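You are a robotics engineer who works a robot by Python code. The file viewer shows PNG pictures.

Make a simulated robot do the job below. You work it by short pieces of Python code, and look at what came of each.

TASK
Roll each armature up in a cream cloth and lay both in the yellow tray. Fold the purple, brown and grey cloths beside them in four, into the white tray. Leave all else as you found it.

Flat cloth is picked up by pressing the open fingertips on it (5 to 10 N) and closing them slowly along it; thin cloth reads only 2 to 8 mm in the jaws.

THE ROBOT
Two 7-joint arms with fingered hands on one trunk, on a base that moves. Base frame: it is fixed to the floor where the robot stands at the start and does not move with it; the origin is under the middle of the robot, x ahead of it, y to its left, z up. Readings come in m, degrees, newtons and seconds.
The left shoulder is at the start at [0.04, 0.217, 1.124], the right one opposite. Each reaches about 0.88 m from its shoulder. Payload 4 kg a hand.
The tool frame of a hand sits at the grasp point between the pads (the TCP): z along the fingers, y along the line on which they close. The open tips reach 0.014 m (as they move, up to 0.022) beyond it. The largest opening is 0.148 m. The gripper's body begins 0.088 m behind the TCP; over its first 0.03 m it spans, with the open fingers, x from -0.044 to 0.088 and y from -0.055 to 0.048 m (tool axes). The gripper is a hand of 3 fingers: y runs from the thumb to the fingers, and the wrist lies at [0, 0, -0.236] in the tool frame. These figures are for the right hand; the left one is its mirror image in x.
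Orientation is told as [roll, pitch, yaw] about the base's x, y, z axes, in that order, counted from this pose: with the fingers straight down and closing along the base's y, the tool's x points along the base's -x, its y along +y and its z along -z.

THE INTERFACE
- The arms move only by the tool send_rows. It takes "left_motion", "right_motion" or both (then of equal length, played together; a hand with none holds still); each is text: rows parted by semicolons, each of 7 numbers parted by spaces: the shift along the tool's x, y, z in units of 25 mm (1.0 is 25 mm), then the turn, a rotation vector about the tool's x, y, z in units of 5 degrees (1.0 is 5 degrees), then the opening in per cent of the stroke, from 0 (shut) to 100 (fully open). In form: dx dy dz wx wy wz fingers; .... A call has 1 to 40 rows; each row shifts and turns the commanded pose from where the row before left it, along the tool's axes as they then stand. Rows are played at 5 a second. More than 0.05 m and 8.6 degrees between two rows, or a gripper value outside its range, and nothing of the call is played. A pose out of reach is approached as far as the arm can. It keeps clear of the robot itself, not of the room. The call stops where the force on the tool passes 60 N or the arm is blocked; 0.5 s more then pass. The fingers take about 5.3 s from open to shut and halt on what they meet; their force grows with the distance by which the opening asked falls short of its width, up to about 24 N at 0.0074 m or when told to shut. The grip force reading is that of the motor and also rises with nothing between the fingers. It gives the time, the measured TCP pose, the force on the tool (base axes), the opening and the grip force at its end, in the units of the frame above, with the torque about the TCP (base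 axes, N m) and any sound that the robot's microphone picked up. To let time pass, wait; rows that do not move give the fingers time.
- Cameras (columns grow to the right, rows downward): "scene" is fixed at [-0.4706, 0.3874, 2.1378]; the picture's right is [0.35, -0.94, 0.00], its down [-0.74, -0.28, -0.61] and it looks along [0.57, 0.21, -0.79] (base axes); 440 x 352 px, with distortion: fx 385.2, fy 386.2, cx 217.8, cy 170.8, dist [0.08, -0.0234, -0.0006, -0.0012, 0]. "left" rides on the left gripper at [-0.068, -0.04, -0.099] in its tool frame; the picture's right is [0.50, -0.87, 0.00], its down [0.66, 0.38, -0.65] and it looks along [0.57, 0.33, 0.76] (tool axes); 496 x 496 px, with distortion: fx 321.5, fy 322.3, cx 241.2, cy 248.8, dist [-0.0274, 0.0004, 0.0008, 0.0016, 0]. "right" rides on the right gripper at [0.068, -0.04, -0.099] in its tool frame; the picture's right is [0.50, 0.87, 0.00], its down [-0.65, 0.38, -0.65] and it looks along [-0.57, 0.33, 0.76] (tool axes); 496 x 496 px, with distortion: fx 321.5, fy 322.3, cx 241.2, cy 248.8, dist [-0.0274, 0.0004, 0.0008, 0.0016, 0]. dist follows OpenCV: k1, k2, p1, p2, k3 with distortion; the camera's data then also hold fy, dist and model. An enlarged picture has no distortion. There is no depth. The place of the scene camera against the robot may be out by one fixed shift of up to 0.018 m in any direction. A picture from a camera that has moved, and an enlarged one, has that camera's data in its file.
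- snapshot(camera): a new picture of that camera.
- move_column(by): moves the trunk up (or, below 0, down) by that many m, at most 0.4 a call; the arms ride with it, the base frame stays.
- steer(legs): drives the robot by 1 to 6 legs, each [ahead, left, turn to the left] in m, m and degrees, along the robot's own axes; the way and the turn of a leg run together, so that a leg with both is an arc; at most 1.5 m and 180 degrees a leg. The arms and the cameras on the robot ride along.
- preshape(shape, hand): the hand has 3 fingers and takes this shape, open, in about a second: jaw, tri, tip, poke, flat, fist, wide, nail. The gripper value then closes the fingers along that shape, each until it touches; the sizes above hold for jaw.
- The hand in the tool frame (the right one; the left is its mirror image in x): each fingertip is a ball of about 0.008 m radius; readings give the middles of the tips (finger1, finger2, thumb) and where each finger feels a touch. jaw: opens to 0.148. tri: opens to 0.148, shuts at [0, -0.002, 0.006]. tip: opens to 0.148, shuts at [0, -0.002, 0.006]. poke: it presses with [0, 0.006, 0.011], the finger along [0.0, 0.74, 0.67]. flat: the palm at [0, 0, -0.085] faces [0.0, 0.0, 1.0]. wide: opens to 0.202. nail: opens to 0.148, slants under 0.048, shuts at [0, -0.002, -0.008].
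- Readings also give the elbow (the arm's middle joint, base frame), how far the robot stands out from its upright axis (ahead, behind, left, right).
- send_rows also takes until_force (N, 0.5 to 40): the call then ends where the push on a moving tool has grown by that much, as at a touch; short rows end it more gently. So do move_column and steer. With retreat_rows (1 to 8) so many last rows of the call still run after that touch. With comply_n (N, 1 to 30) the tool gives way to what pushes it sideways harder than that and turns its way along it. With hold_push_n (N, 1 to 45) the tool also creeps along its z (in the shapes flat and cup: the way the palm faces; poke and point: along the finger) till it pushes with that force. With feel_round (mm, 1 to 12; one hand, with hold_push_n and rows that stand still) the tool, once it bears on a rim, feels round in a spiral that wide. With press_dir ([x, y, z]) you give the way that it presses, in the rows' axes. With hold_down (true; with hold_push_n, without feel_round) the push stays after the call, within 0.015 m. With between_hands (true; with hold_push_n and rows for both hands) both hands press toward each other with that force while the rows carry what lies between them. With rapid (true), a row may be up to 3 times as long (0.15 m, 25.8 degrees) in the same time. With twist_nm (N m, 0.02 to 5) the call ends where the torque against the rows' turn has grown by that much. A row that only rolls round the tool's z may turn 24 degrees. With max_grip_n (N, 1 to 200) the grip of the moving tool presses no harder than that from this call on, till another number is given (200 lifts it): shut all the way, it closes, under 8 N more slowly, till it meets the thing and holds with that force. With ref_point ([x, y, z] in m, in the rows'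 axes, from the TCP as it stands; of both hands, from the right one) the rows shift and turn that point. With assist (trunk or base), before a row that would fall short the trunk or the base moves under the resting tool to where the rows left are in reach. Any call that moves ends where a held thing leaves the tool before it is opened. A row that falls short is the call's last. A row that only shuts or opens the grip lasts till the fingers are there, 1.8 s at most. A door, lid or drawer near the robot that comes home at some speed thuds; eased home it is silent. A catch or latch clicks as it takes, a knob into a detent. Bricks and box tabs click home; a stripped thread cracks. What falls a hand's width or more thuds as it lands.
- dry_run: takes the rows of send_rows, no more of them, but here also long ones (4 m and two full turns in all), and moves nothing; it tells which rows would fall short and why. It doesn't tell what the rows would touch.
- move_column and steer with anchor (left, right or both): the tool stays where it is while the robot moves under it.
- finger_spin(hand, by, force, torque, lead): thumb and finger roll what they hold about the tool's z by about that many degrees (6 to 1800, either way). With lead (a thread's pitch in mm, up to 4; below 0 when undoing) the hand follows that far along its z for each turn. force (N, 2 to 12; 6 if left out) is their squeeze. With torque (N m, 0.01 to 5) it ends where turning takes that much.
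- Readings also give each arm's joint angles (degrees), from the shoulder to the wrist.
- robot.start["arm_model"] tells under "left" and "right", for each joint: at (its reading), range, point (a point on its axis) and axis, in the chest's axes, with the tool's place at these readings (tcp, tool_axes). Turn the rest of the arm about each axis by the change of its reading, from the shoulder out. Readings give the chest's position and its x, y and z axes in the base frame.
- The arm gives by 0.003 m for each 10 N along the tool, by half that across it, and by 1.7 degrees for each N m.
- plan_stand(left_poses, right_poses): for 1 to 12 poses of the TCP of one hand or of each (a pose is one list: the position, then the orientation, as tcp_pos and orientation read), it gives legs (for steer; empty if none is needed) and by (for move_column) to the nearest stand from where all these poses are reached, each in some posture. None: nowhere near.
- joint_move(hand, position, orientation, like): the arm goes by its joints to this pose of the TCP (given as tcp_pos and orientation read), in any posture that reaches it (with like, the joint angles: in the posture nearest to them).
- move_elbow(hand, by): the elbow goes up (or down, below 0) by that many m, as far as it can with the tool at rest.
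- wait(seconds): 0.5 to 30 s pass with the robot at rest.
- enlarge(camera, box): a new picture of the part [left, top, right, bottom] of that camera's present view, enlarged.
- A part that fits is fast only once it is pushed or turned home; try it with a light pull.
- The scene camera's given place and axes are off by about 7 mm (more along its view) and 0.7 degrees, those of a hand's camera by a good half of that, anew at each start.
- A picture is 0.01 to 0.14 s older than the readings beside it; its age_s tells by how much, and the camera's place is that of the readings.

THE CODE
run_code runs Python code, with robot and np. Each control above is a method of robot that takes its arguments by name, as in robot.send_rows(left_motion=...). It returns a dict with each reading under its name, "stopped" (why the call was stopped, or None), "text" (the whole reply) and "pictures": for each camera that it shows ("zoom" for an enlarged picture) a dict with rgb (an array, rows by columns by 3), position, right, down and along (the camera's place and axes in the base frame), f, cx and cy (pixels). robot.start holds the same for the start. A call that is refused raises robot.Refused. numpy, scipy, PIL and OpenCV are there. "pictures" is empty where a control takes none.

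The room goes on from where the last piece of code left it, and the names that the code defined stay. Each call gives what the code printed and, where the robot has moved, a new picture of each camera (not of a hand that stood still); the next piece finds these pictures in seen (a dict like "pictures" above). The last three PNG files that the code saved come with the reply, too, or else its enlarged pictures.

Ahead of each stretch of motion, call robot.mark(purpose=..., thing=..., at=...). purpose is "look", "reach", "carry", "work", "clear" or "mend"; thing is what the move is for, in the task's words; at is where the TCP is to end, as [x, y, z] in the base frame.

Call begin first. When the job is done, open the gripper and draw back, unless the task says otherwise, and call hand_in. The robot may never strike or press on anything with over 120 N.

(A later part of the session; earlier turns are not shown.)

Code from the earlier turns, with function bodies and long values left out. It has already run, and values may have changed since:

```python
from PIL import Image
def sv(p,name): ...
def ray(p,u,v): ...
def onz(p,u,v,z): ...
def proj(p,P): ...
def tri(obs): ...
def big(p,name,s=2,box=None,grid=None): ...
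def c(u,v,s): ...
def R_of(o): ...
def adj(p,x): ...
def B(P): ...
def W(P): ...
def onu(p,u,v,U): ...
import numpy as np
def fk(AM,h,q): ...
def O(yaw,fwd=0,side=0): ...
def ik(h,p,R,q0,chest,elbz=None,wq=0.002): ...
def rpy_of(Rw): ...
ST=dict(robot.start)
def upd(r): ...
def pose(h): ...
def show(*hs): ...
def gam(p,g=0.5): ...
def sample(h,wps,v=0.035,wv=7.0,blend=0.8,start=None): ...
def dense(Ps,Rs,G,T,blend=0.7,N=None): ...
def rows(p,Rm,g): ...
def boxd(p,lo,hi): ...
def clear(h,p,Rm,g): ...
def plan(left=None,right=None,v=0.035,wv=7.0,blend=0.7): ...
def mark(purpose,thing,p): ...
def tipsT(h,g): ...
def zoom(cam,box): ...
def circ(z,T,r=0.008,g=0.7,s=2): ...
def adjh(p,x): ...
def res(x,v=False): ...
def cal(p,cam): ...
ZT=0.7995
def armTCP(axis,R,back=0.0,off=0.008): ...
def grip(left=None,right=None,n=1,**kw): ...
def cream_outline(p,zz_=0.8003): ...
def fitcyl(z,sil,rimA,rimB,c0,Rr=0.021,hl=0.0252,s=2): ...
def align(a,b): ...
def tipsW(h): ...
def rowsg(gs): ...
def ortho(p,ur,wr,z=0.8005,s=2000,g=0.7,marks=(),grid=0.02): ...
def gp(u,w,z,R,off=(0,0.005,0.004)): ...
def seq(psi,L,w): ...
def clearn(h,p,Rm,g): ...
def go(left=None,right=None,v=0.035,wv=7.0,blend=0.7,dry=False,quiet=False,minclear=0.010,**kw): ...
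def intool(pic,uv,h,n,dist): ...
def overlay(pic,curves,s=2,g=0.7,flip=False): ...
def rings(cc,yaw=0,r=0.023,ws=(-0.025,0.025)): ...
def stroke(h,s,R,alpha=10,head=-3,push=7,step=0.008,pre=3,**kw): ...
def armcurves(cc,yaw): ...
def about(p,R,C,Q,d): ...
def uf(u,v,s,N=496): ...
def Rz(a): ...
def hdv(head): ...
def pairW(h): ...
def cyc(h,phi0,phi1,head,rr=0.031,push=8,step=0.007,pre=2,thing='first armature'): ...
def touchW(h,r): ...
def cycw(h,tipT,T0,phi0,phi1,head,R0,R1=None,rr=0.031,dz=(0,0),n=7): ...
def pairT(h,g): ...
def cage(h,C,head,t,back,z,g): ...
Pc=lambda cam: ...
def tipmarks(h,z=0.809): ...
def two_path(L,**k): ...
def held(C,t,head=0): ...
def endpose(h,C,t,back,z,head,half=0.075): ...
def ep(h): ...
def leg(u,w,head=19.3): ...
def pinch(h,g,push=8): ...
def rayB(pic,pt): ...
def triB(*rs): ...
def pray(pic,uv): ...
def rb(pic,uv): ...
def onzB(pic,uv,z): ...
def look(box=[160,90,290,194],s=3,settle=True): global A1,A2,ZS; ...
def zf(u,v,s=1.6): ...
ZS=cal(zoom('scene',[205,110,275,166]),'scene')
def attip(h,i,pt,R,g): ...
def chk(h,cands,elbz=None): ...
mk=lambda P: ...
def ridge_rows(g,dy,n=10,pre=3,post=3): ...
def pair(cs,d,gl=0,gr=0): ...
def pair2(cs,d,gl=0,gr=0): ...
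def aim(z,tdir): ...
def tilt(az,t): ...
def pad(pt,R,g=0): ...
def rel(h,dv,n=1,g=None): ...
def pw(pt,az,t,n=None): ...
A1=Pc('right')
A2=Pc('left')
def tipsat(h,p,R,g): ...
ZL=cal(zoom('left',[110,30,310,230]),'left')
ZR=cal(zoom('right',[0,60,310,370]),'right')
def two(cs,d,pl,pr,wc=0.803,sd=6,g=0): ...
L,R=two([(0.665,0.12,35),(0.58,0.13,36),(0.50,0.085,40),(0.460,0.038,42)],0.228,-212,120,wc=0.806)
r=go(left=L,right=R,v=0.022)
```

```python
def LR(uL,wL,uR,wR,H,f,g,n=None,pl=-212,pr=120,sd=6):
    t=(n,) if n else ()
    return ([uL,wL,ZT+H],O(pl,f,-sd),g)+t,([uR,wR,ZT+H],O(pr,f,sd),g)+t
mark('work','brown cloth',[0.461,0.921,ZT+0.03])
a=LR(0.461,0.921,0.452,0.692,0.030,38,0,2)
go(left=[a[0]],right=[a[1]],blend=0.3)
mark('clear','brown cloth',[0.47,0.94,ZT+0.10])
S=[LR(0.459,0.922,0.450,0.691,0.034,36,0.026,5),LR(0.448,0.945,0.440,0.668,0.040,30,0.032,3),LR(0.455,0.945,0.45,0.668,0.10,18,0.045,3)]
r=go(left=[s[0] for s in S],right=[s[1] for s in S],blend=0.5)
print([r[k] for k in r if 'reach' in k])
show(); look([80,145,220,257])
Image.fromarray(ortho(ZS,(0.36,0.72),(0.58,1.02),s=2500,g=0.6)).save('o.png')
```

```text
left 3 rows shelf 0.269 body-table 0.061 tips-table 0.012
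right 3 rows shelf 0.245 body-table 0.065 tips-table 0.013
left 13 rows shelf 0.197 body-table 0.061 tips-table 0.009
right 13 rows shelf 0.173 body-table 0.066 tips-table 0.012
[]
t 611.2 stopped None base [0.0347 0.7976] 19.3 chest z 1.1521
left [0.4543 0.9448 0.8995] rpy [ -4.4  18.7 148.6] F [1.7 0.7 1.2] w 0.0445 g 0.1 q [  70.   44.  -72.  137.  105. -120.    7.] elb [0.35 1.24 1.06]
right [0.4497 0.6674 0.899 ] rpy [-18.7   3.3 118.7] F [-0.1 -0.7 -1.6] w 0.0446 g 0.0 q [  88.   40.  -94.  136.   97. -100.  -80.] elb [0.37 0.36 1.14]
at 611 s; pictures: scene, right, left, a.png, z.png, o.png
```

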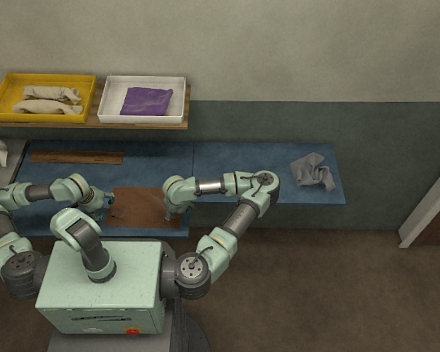

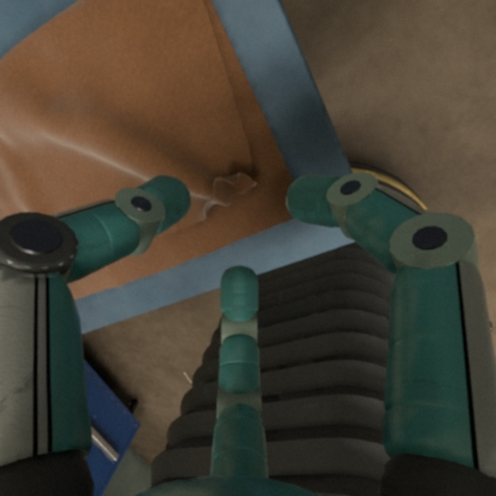

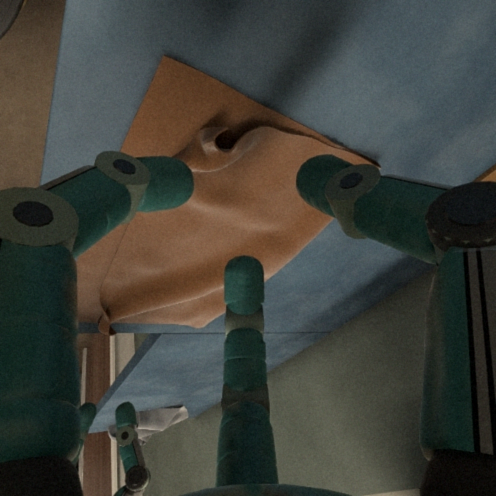

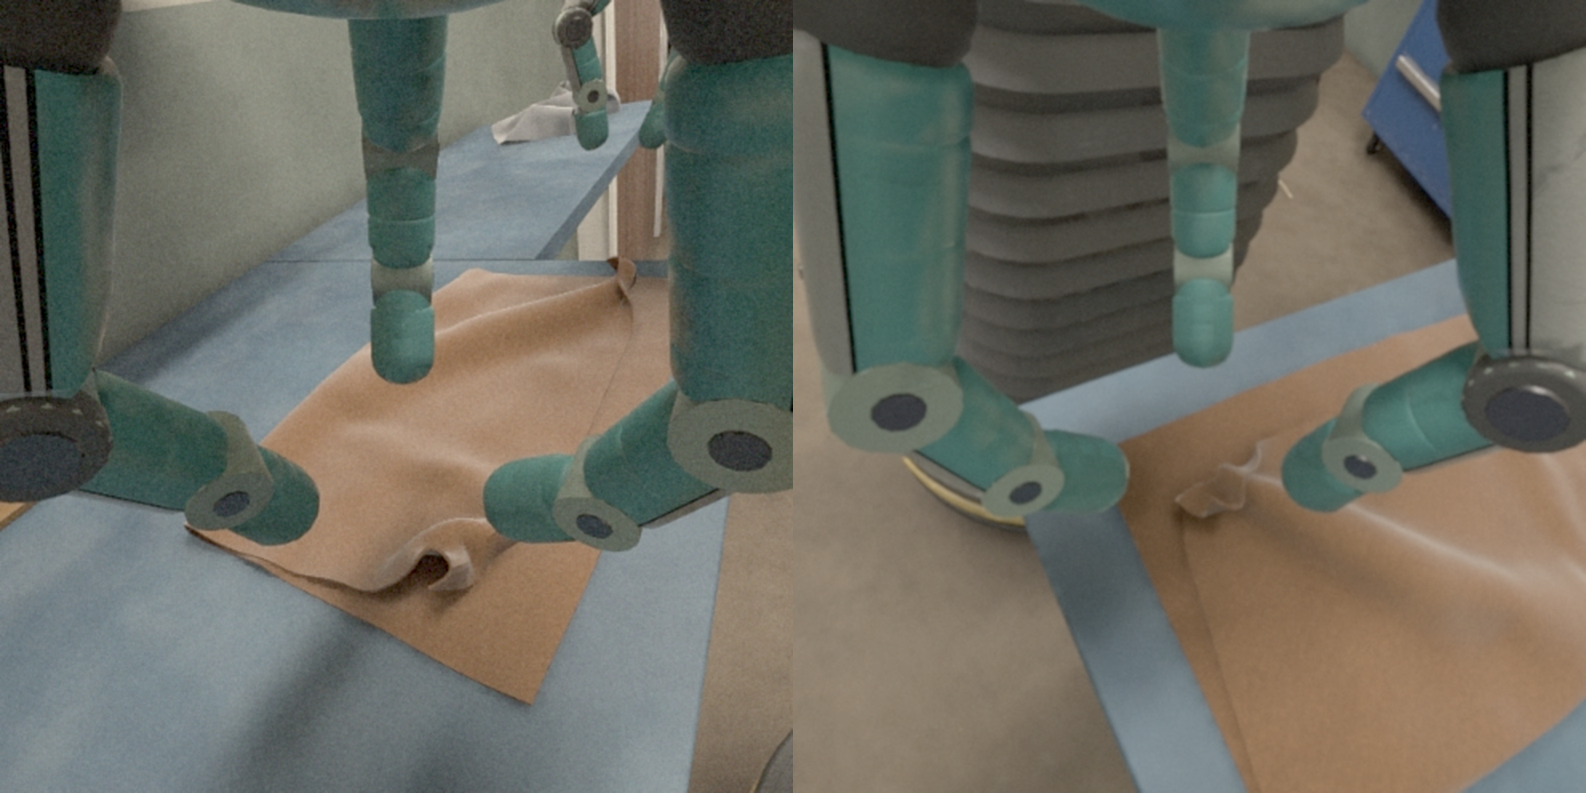

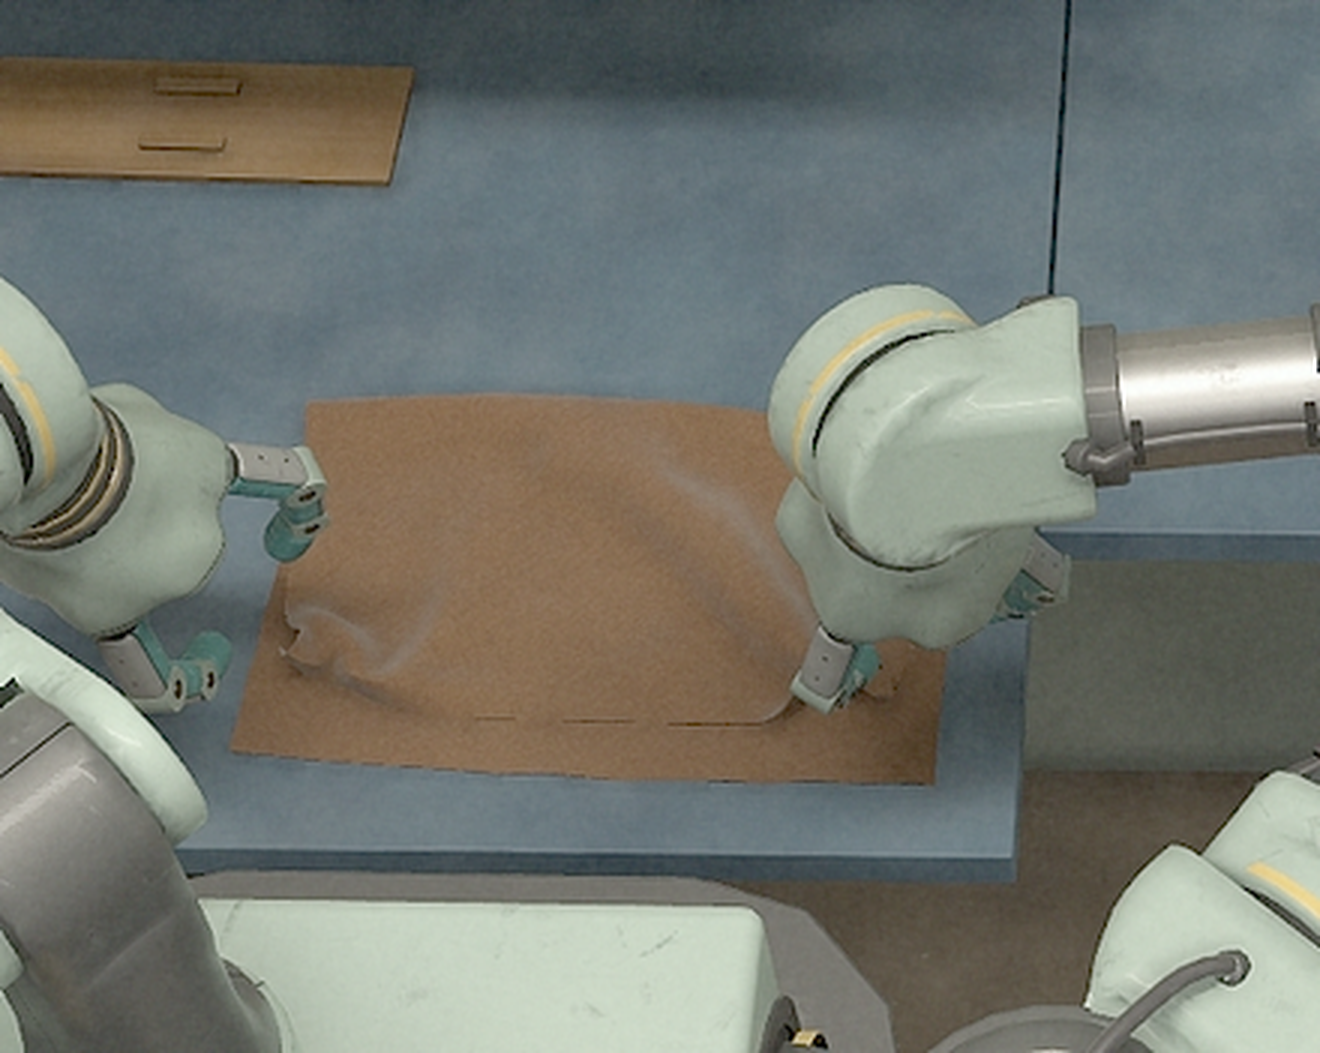

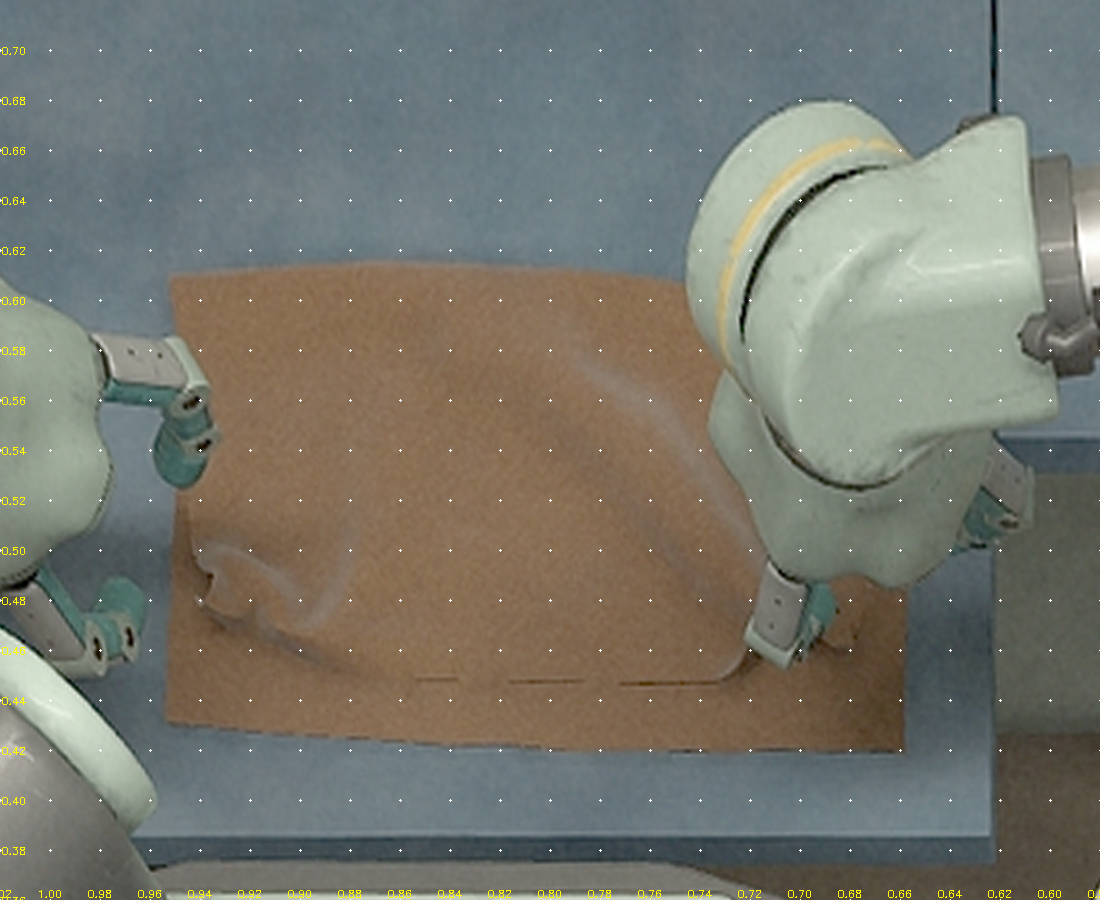

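```python
def rake(h,u,w,z,g=0.02,t=20,n=None,yaw=0):
    R=Rz(yaw)@(O(-240,0,-t) if h=='left' else O(60,0,t))
    T=tipsT(h,g)@R.T; lo=T[np.argsort(T[:,2])[:2]].mean(0)
    return (np.array([u,w,z])-lo,R,g)+((n,) if n else ())
Lw=[rake('left',0.474,0.865,0.845),rake('left',0.474,0.858,0.8105,n=3)]
Rw=[rake('right',0.468,0.752,0.845),rake('right',0.468,0.760,0.8100,n=3)]
chk('left',[x[:2] for x in Lw]+[rake('left',0.458,0.965,0.81)[:2]]); chk('right',[x[:2] for x in Rw]+[rake('right',0.452,0.65,0.81)[:2]])
F0={h:B(ST[h+'_wrist_force']) for h in ('left','right')}
mark('work','brown cloth',Lw[-1][0])
r=go(left=Lw,right=Rw,blend=0.5)
print([r[k] for k in r if 'reach' in k])
for h in F0: print(h,B(ST[h+'_wrist_force']).round(1),(B(ST[h+'_wrist_force'])-F0[h]).round(1),tipsW(h).round(4))
print({k:v for k,v in r.items() if 'touch' in k}); print(r['text'][:1500])
```

```text
left [0.474 0.859 0.854] q [  57.   32.  -59.  113.  111. -112.  -42.] err 0.000 elb [0.36 1.18 0.99]
left [0.474 0.852 0.819] q [  52.   30.  -59.  111.  105. -110.  -46.] err 0.000 elb [0.35 1.17 0.96]
left [0.458 0.959 0.819] q [  46.   45.  -51.  116.  110. -108.  -57.] err 0.000 elb [0.29 1.25 0.98]
right [0.468 0.758 0.854] q [ 79.  32. -90. 113. 105. -81. -47.] err 0.000 elb [0.39 0.41 1.09]
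right [0.468 0.766 0.819] q [ 75.  30. -91. 110. 101. -79. -48.] err 0.000 elb [0.39 0.42 1.06]
right [0.452 0.656 0.819] q [ 73.  47. -89. 117. 104. -78. -60.] err 0.000 elb [0.33 0.33 1.07]
left 14 rows shelf 0.124 body-table 0.071 tips-table 0.003
right 14 rows shelf 0.128 body-table 0.070 tips-table 0.002
[]
left [0.  0.4 3.1] [-1.7 -0.3  1.9] [[0.4588 0.8585 0.8104]
 [0.4738 0.8328 0.8199]
 [0.4891 0.8579 0.8098]]
right [-0.6 -1.4  2.5] [-0.5 -0.7  4.1] [[0.4527 0.759  0.8101]
 [0.4681 0.7845 0.82  ]
 [0.4837 0.7599 0.81  ]]
{}
t: 614.4
left_tcp_pos: [0.1656, 0.9609, 0.8191]
left_orientation: [10.2, 17.0, 140.7]
left_wrist_force: [-0.1, 0.4, 3.1]
left_ft_torque: [0.11, 0.03, 0.0]
left_grip_width: 0.0201
left_gripper_force: 0.0
left_shape: jaw
left_fingertips: [[-0.0152, 0.0086, 0.0061], [0.016, 0.0093, 0.0058], [0.0002, -0.0175, 0.0068]]
left_joint angles: [53.9, 31.0, -61.5, 112.1, 104.8, -107.9, -45.2]
left_elbow: [-0.058, 1.224, 0.973]
right_tcp_pos: [0.1888, 0.8779, 0.8193]
right_orientation: [10.1, -17.1, 78.1]
right_wrist_force: [-0.1, -1.5, 2.5]
right_ft_torque: [0.05, -0.05, 0.01]
right_grip_width: 0.0209
right_gripper_force: 0.0
right_shape: jaw
right_fingertips: [[0.0163, 0.0087, 0.0062], [-0.0151, 0.0089, 0.0056], [0.0002, -0.0178, 0.0066]]
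right_joint angles: [74.4, 30.4, -90.4, 111.4, 100.1, -80.0, -46.9]
right_elbow: [0.233, 0.523, 1.065]
left joints allow a turn about the tool's z of: [130.0, -220.0]
right joints allow a turn about the tool's z of: [220.0, -130.0]
trunk travel left (down, up): [-0.324, 0.182]
robot x, y, heading: [-0.2309, 0.7643, 19.3]
stands out: [0.5, 0.28, 0.46, 0.44]
chest position: [-0.2234, 0.7627, 1.1531]
chest axes: [[0.9451, 0.3267, -0.0044], [-0.3267, 0.9451, -0.0001], [0.0041, 0.0015, 1.0]]
stops so far: 1
at 614 s; pictures: scene, right, left
```

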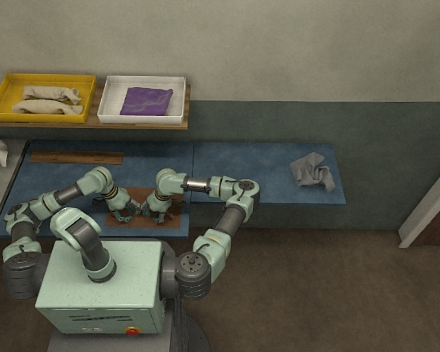

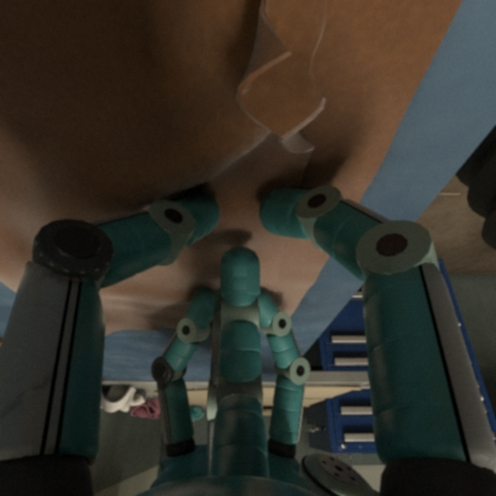

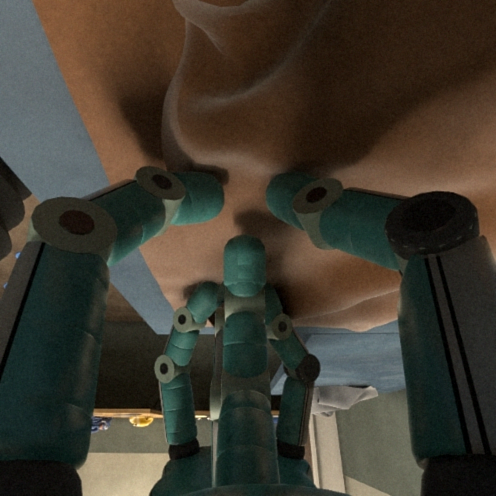

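```python
Lw=[rake('left',0.463,0.885,0.8104,n=3),rake('left',0.457,0.946,0.8104,n=6)]
Rw=[rake('right',0.457,0.731,0.8103,n=3),rake('right',0.450,0.663,0.8103,n=6)]
mark('work','brown cloth',Lw[-1][0])
r=go(left=Lw,right=Rw,blend=0.5)
for h in F0: print(h,B(ST[h+'_wrist_force']).round(1),tipsW(h).round(4))
look([80,145,220,257],settle=False)
Image.fromarray(ortho(ZS,(0.36,0.72),(0.58,1.02),s=2500,g=0.6)).save('o.png')
```

```text
left 11 rows shelf 0.133 body-table 0.071 tips-table 0.003
right 11 rows shelf 0.139 body-table 0.071 tips-table 0.003
left [-0.  -0.7  2.3] [[0.4413 0.9453 0.8103]
 [0.4569 0.92   0.82  ]
 [0.4722 0.945  0.8096]]
right [-0.5  1.3  4.5] [[0.4334 0.6629 0.8102]
 [0.449  0.6883 0.8201]
 [0.466  0.6628 0.8106]]
at 617 s; pictures: scene, right, left, a.png, z.png, o.png
```

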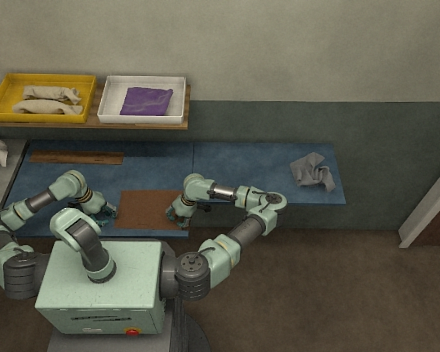

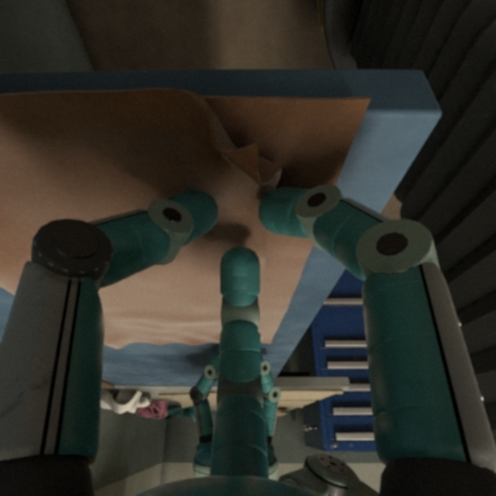

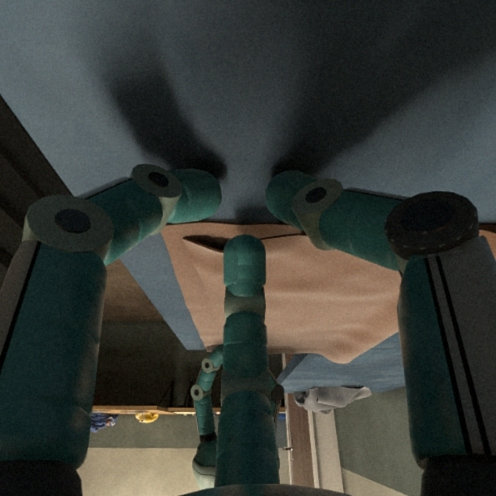

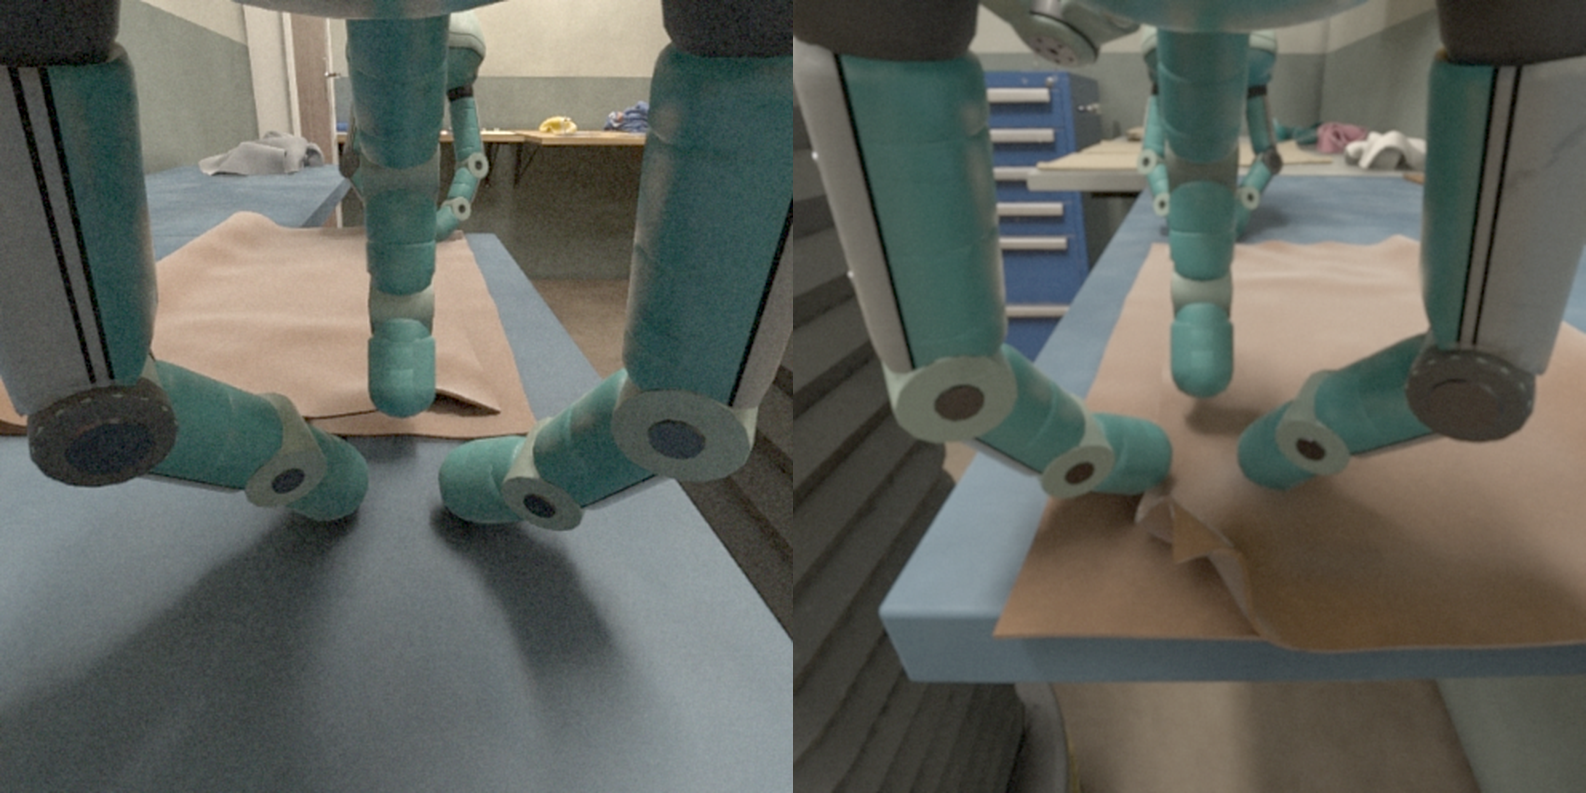

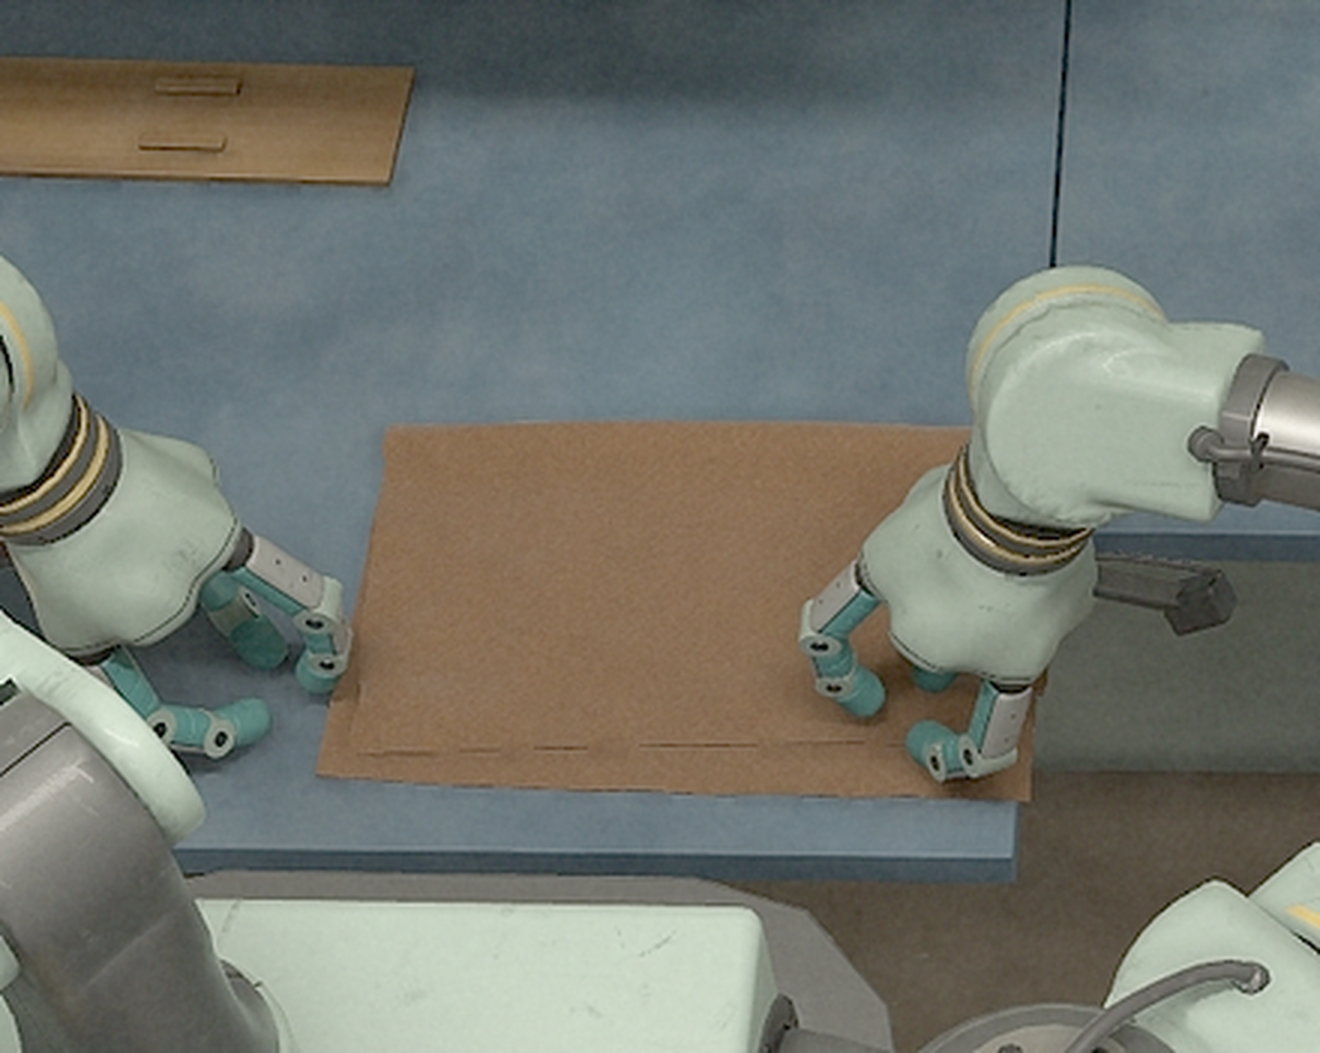

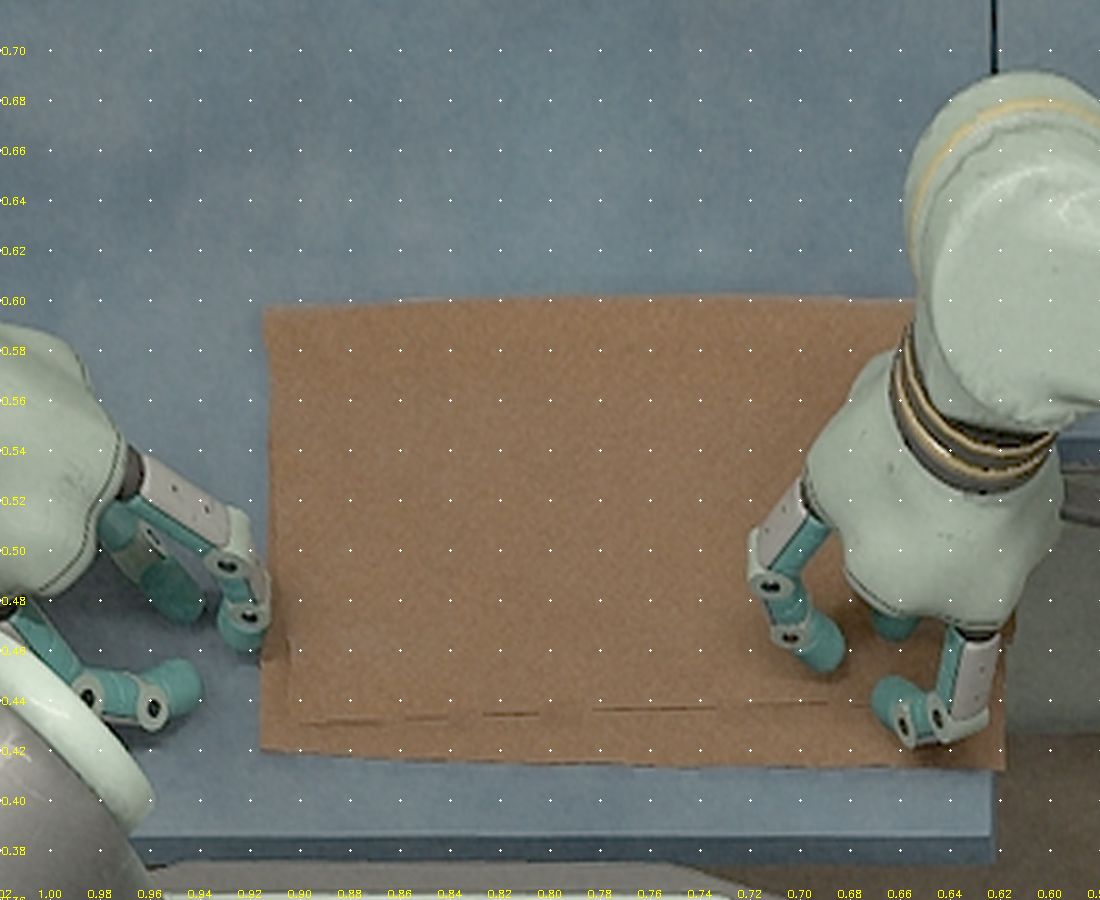

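```python
pLm=np.array([0.424,0.7665,ZT+0.0165])
Lw=[rake('left',0.457,0.94,0.84,g=0.025,n=2),([0.44,0.86,0.875],O(-160,0,-8),0.05),(pLm+[0,0,0.03],O(-90),0.06),(pLm,O(-90),0.06,3)]
Rw=[rake('right',0.452,0.664,0.83,g=0.02,n=2),rake('right',0.452,0.668,0.84,g=0.004,t=30),rake('right',0.450,0.676,0.828,g=0,t=33),rake('right',0.450,0.677,0.8105,g=0,t=33,n=3)]
chk('left',[x[:2] for x in Lw]); chk('right',[x[:2] for x in Rw])
mark('reach','brown cloth',pLm)
r=go(left=Lw,right=Rw,blend=0.5,wv=8)
print([r[k] for k in r if 'reach' in k])
for h in F0: print(h,B(ST[h+'_wrist_force']).round(1),tipsW(h).round(4))
look([80,145,220,257],settle=False)
```

```text
left [0.457 0.932 0.849] q [  54.   44.  -57.  118.  113. -107.  -51.] err 0.000 elb [0.31 1.24 1.  ]
left [0.44  0.86  0.875] q [  77.   31.  -83.  119.  115. -106.   51.] err 0.000 elb [0.4  1.17 1.09]
left [0.424 0.766 0.846] q [ 86.  10. -99. 109. 113. -98. 129.] err 0.000 elb [0.44 1.04 1.13]
left [0.424 0.766 0.816] q [  82.   10. -100.  107.  109.  -97.  128.] err 0.000 elb [0.44 1.04 1.1 ]
right [0.452 0.67  0.839] q [ 75.  46. -89. 118. 106. -80. -56.] err 0.000 elb [0.34 0.33 1.08]
right [0.452 0.669 0.848] q [ 70.  51. -84. 118. 108. -71. -68.] err 0.000 elb [0.31 0.31 1.07]
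right [0.45  0.676 0.835] q [ 67.  51. -83. 117. 106. -67. -72.] err 0.000 elb [0.31 0.31 1.06]
right [0.45  0.677 0.818] q [ 64.  51. -83. 115. 104. -66. -73.] err 0.000 elb [0.31 0.31 1.05]
left 26 rows shelf 0.140 body-table 0.070 tips-table 0.002
right 26 rows shelf 0.150 body-table 0.042 tips-table 0.003
[]
left [0.4 0.1 5.9] [[0.4444 0.7335 0.8105]
 [0.4436 0.7974 0.8108]
 [0.3863 0.7648 0.8108]]
right [-0.4 -0.9  2.4] [[0.4438 0.6769 0.8106]
 [0.4495 0.6835 0.8143]
 [0.4545 0.6752 0.8115]]
at 623 s; pictures: scene, right, left, a.png, z.png
```

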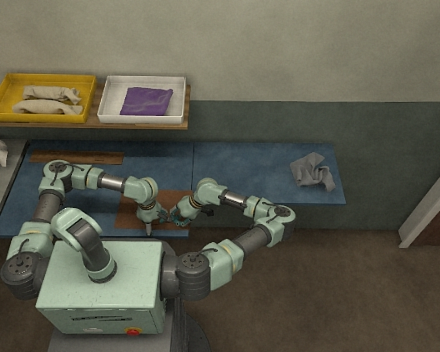

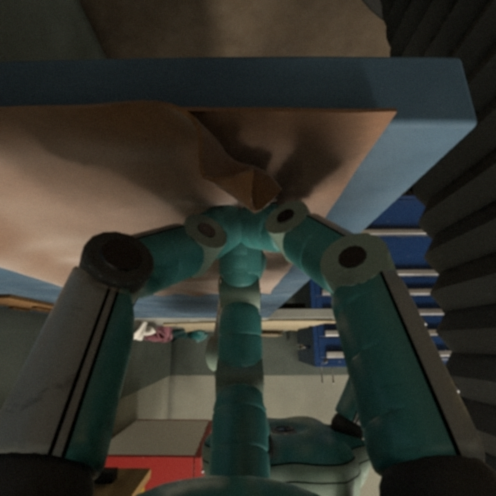

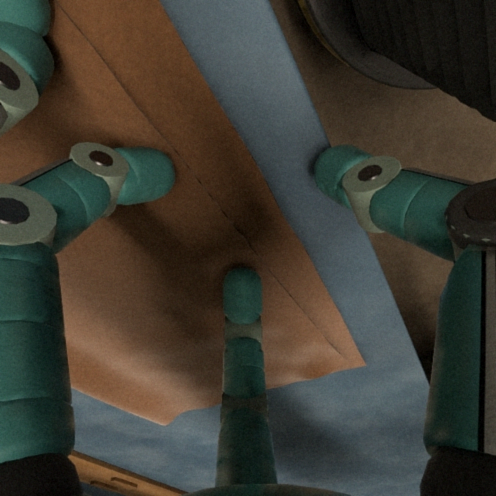

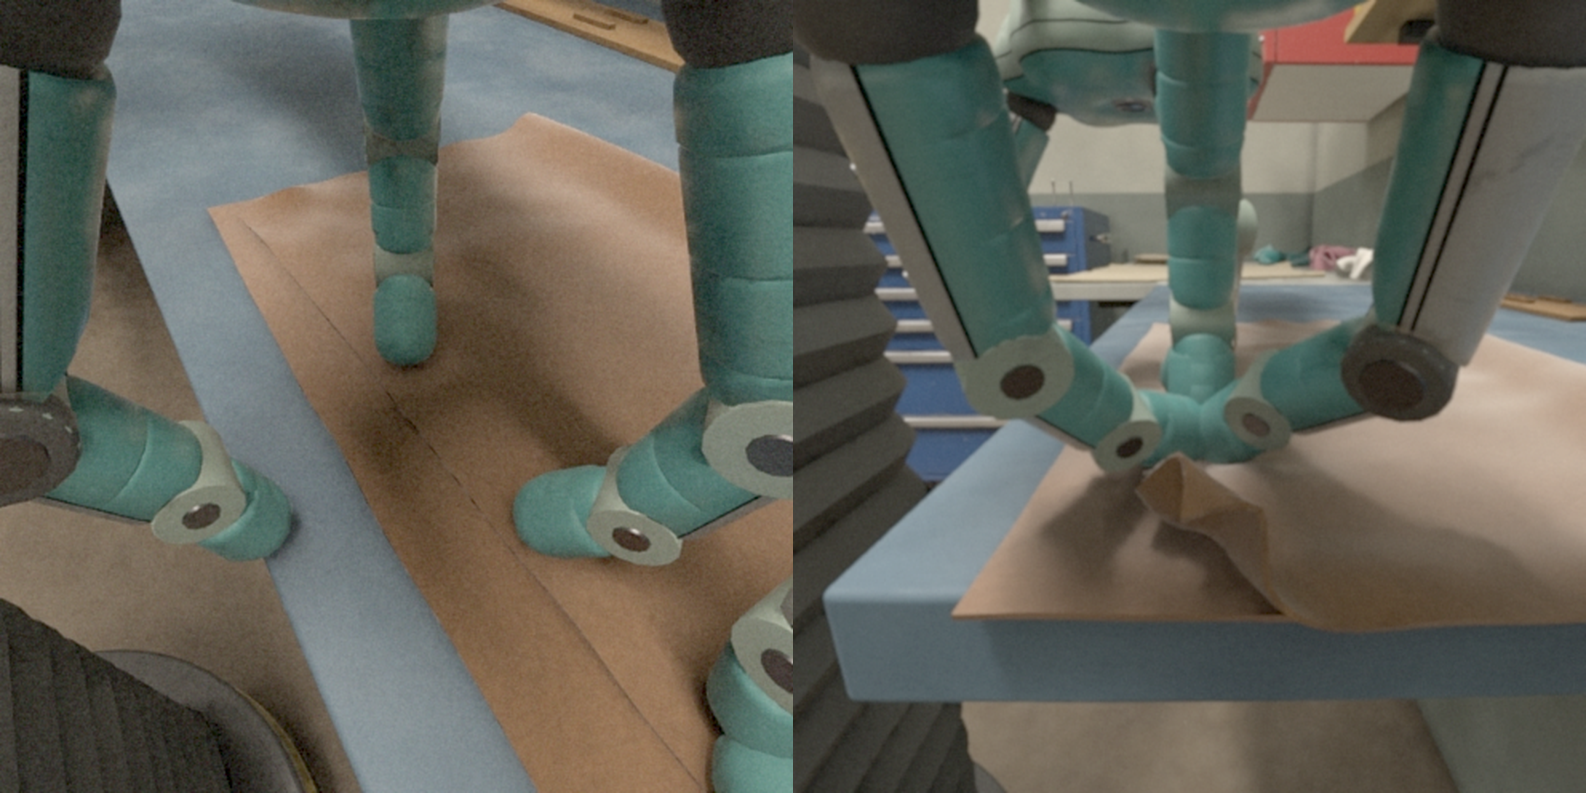

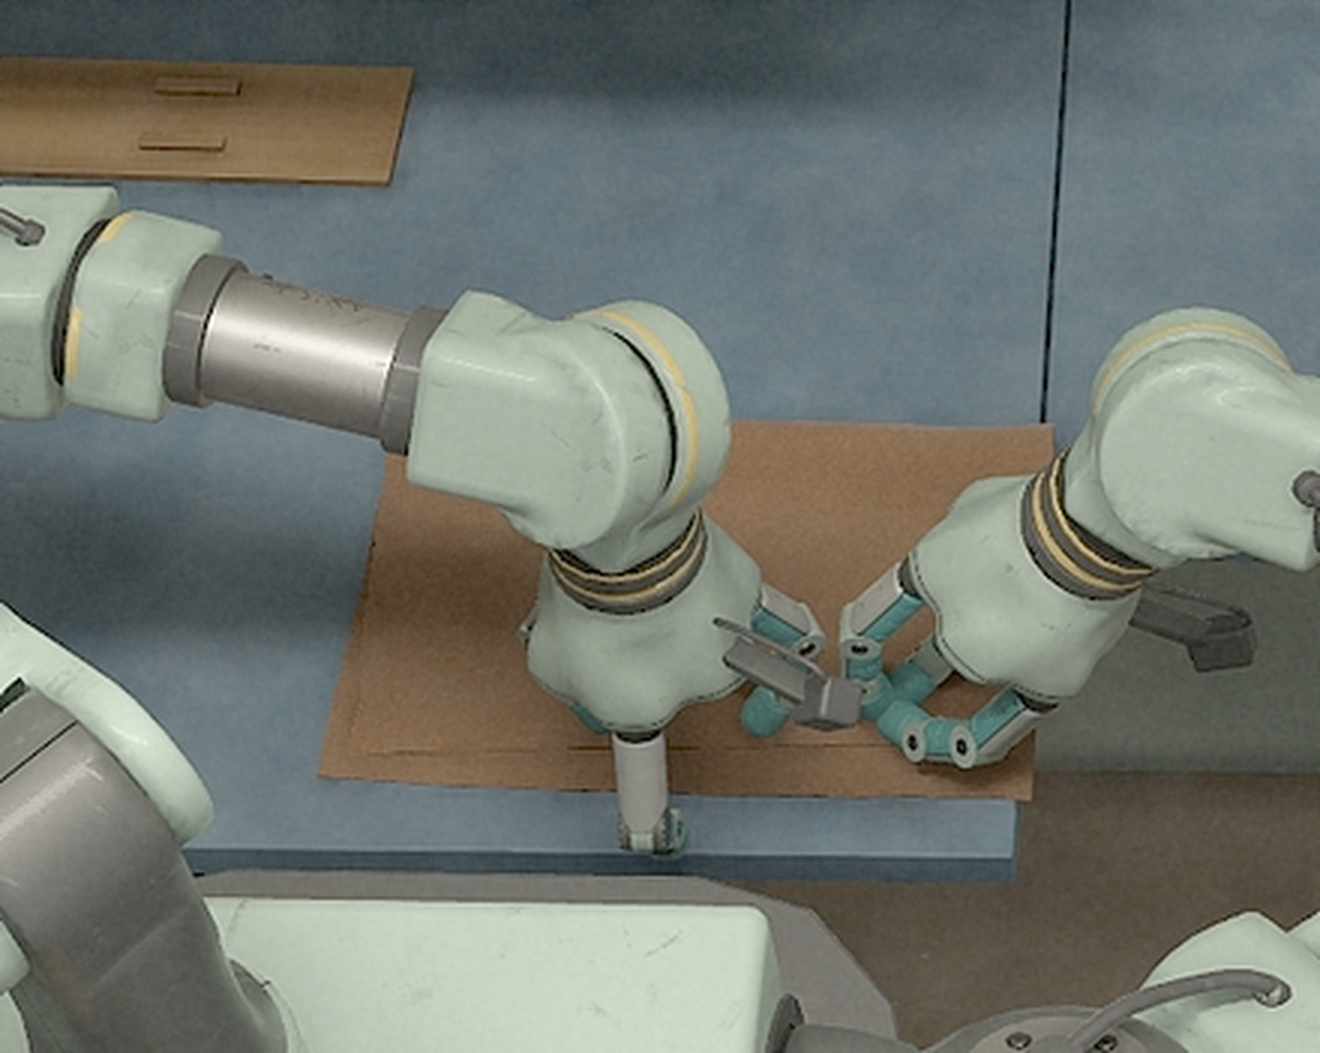

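```python
mark('work','brown cloth',[0.448,0.624,0.818])
Rw=[rake('right',0.450,0.674,0.8106,g=0,t=33,n=1),rake('right',0.448,0.626,0.8106,g=0,t=33,n=6)]
Lw=[(pLm+[0,0,-0.0008],O(-90),0.06,1),(pLm+[0,0,-0.0008],O(-90),0.06,6)]
r=go(left=Lw,right=Rw,blend=0.3)
for h in F0: print(h,B(ST[h+'_wrist_force']).round(1))
pRm=np.array([0.597,0.766,ZT+0.018])
Rw=[rake('right',0.448,0.622,0.835,g=0.008,t=32,n=2),([0.55,0.665,0.855],O(75,6,14),0.04),(pRm+[-0.003,-0.005,0.022],O(90,4),0.06,5)]
chk('right',[x[:2] for x in Rw])
mark('reach','brown cloth',pRm)
r=go(right=Rw,blend=0.5,v=0.025)
print([r[k] for k in r if 'reach' in k])
show(); look([80,145,220,257],settle=False)
Image.fromarray(ortho(ZS,(0.36,0.72),(0.58,1.02),s=2500,g=0.6)).save('o.png')
```

```text
left 8 rows shelf 0.175 body-table 0.076 tips-table 0.002
right 8 rows shelf 0.179 body-table 0.041 tips-table 0.002
left [0.8 0.4 6.7]
right [-0.9  0.5 -0.1]
right [0.448 0.624 0.843] q [ 67.  58. -81. 116. 112. -70. -79.] err 0.000 elb [0.28 0.28 1.07]
right [0.55  0.665 0.855] q [ 79.  38. -88. 102. 107. -86. -76.] err 0.000 elb [0.38 0.37 1.1 ]
right [0.594 0.761 0.84 ] q [ 83.  12. -93.  77. 111. -99. -84.] err 0.000 elb [0.43 0.52 1.11]
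right 13 rows shelf 0.027 body-table 0.042 tips-table 0.003
[]
t 629.1 stopped None base [0.0347 0.7977] 19.3 chest z 1.1536
left [0.4246 0.7661 0.8168] rpy [  0.4  -0.2 -90.1] F [-0.4 -0.2  8.3] w 0.058 g 0.0 q [  82.   10. -100.  108.  108.  -99.  130.] elb [0.44 1.04 1.1 ]
right [0.5942 0.7612 0.8391] rpy [-4.1  0.  90.1] F [-0.3 -0.3 -0.5] w 0.0604 g 0.1 q [  83.   13.  -93.   79.  110. -100.  -83.] elb [0.43 0.52 1.11]
at 629 s; pictures: scene, right, a.png, z.png, o.png
```

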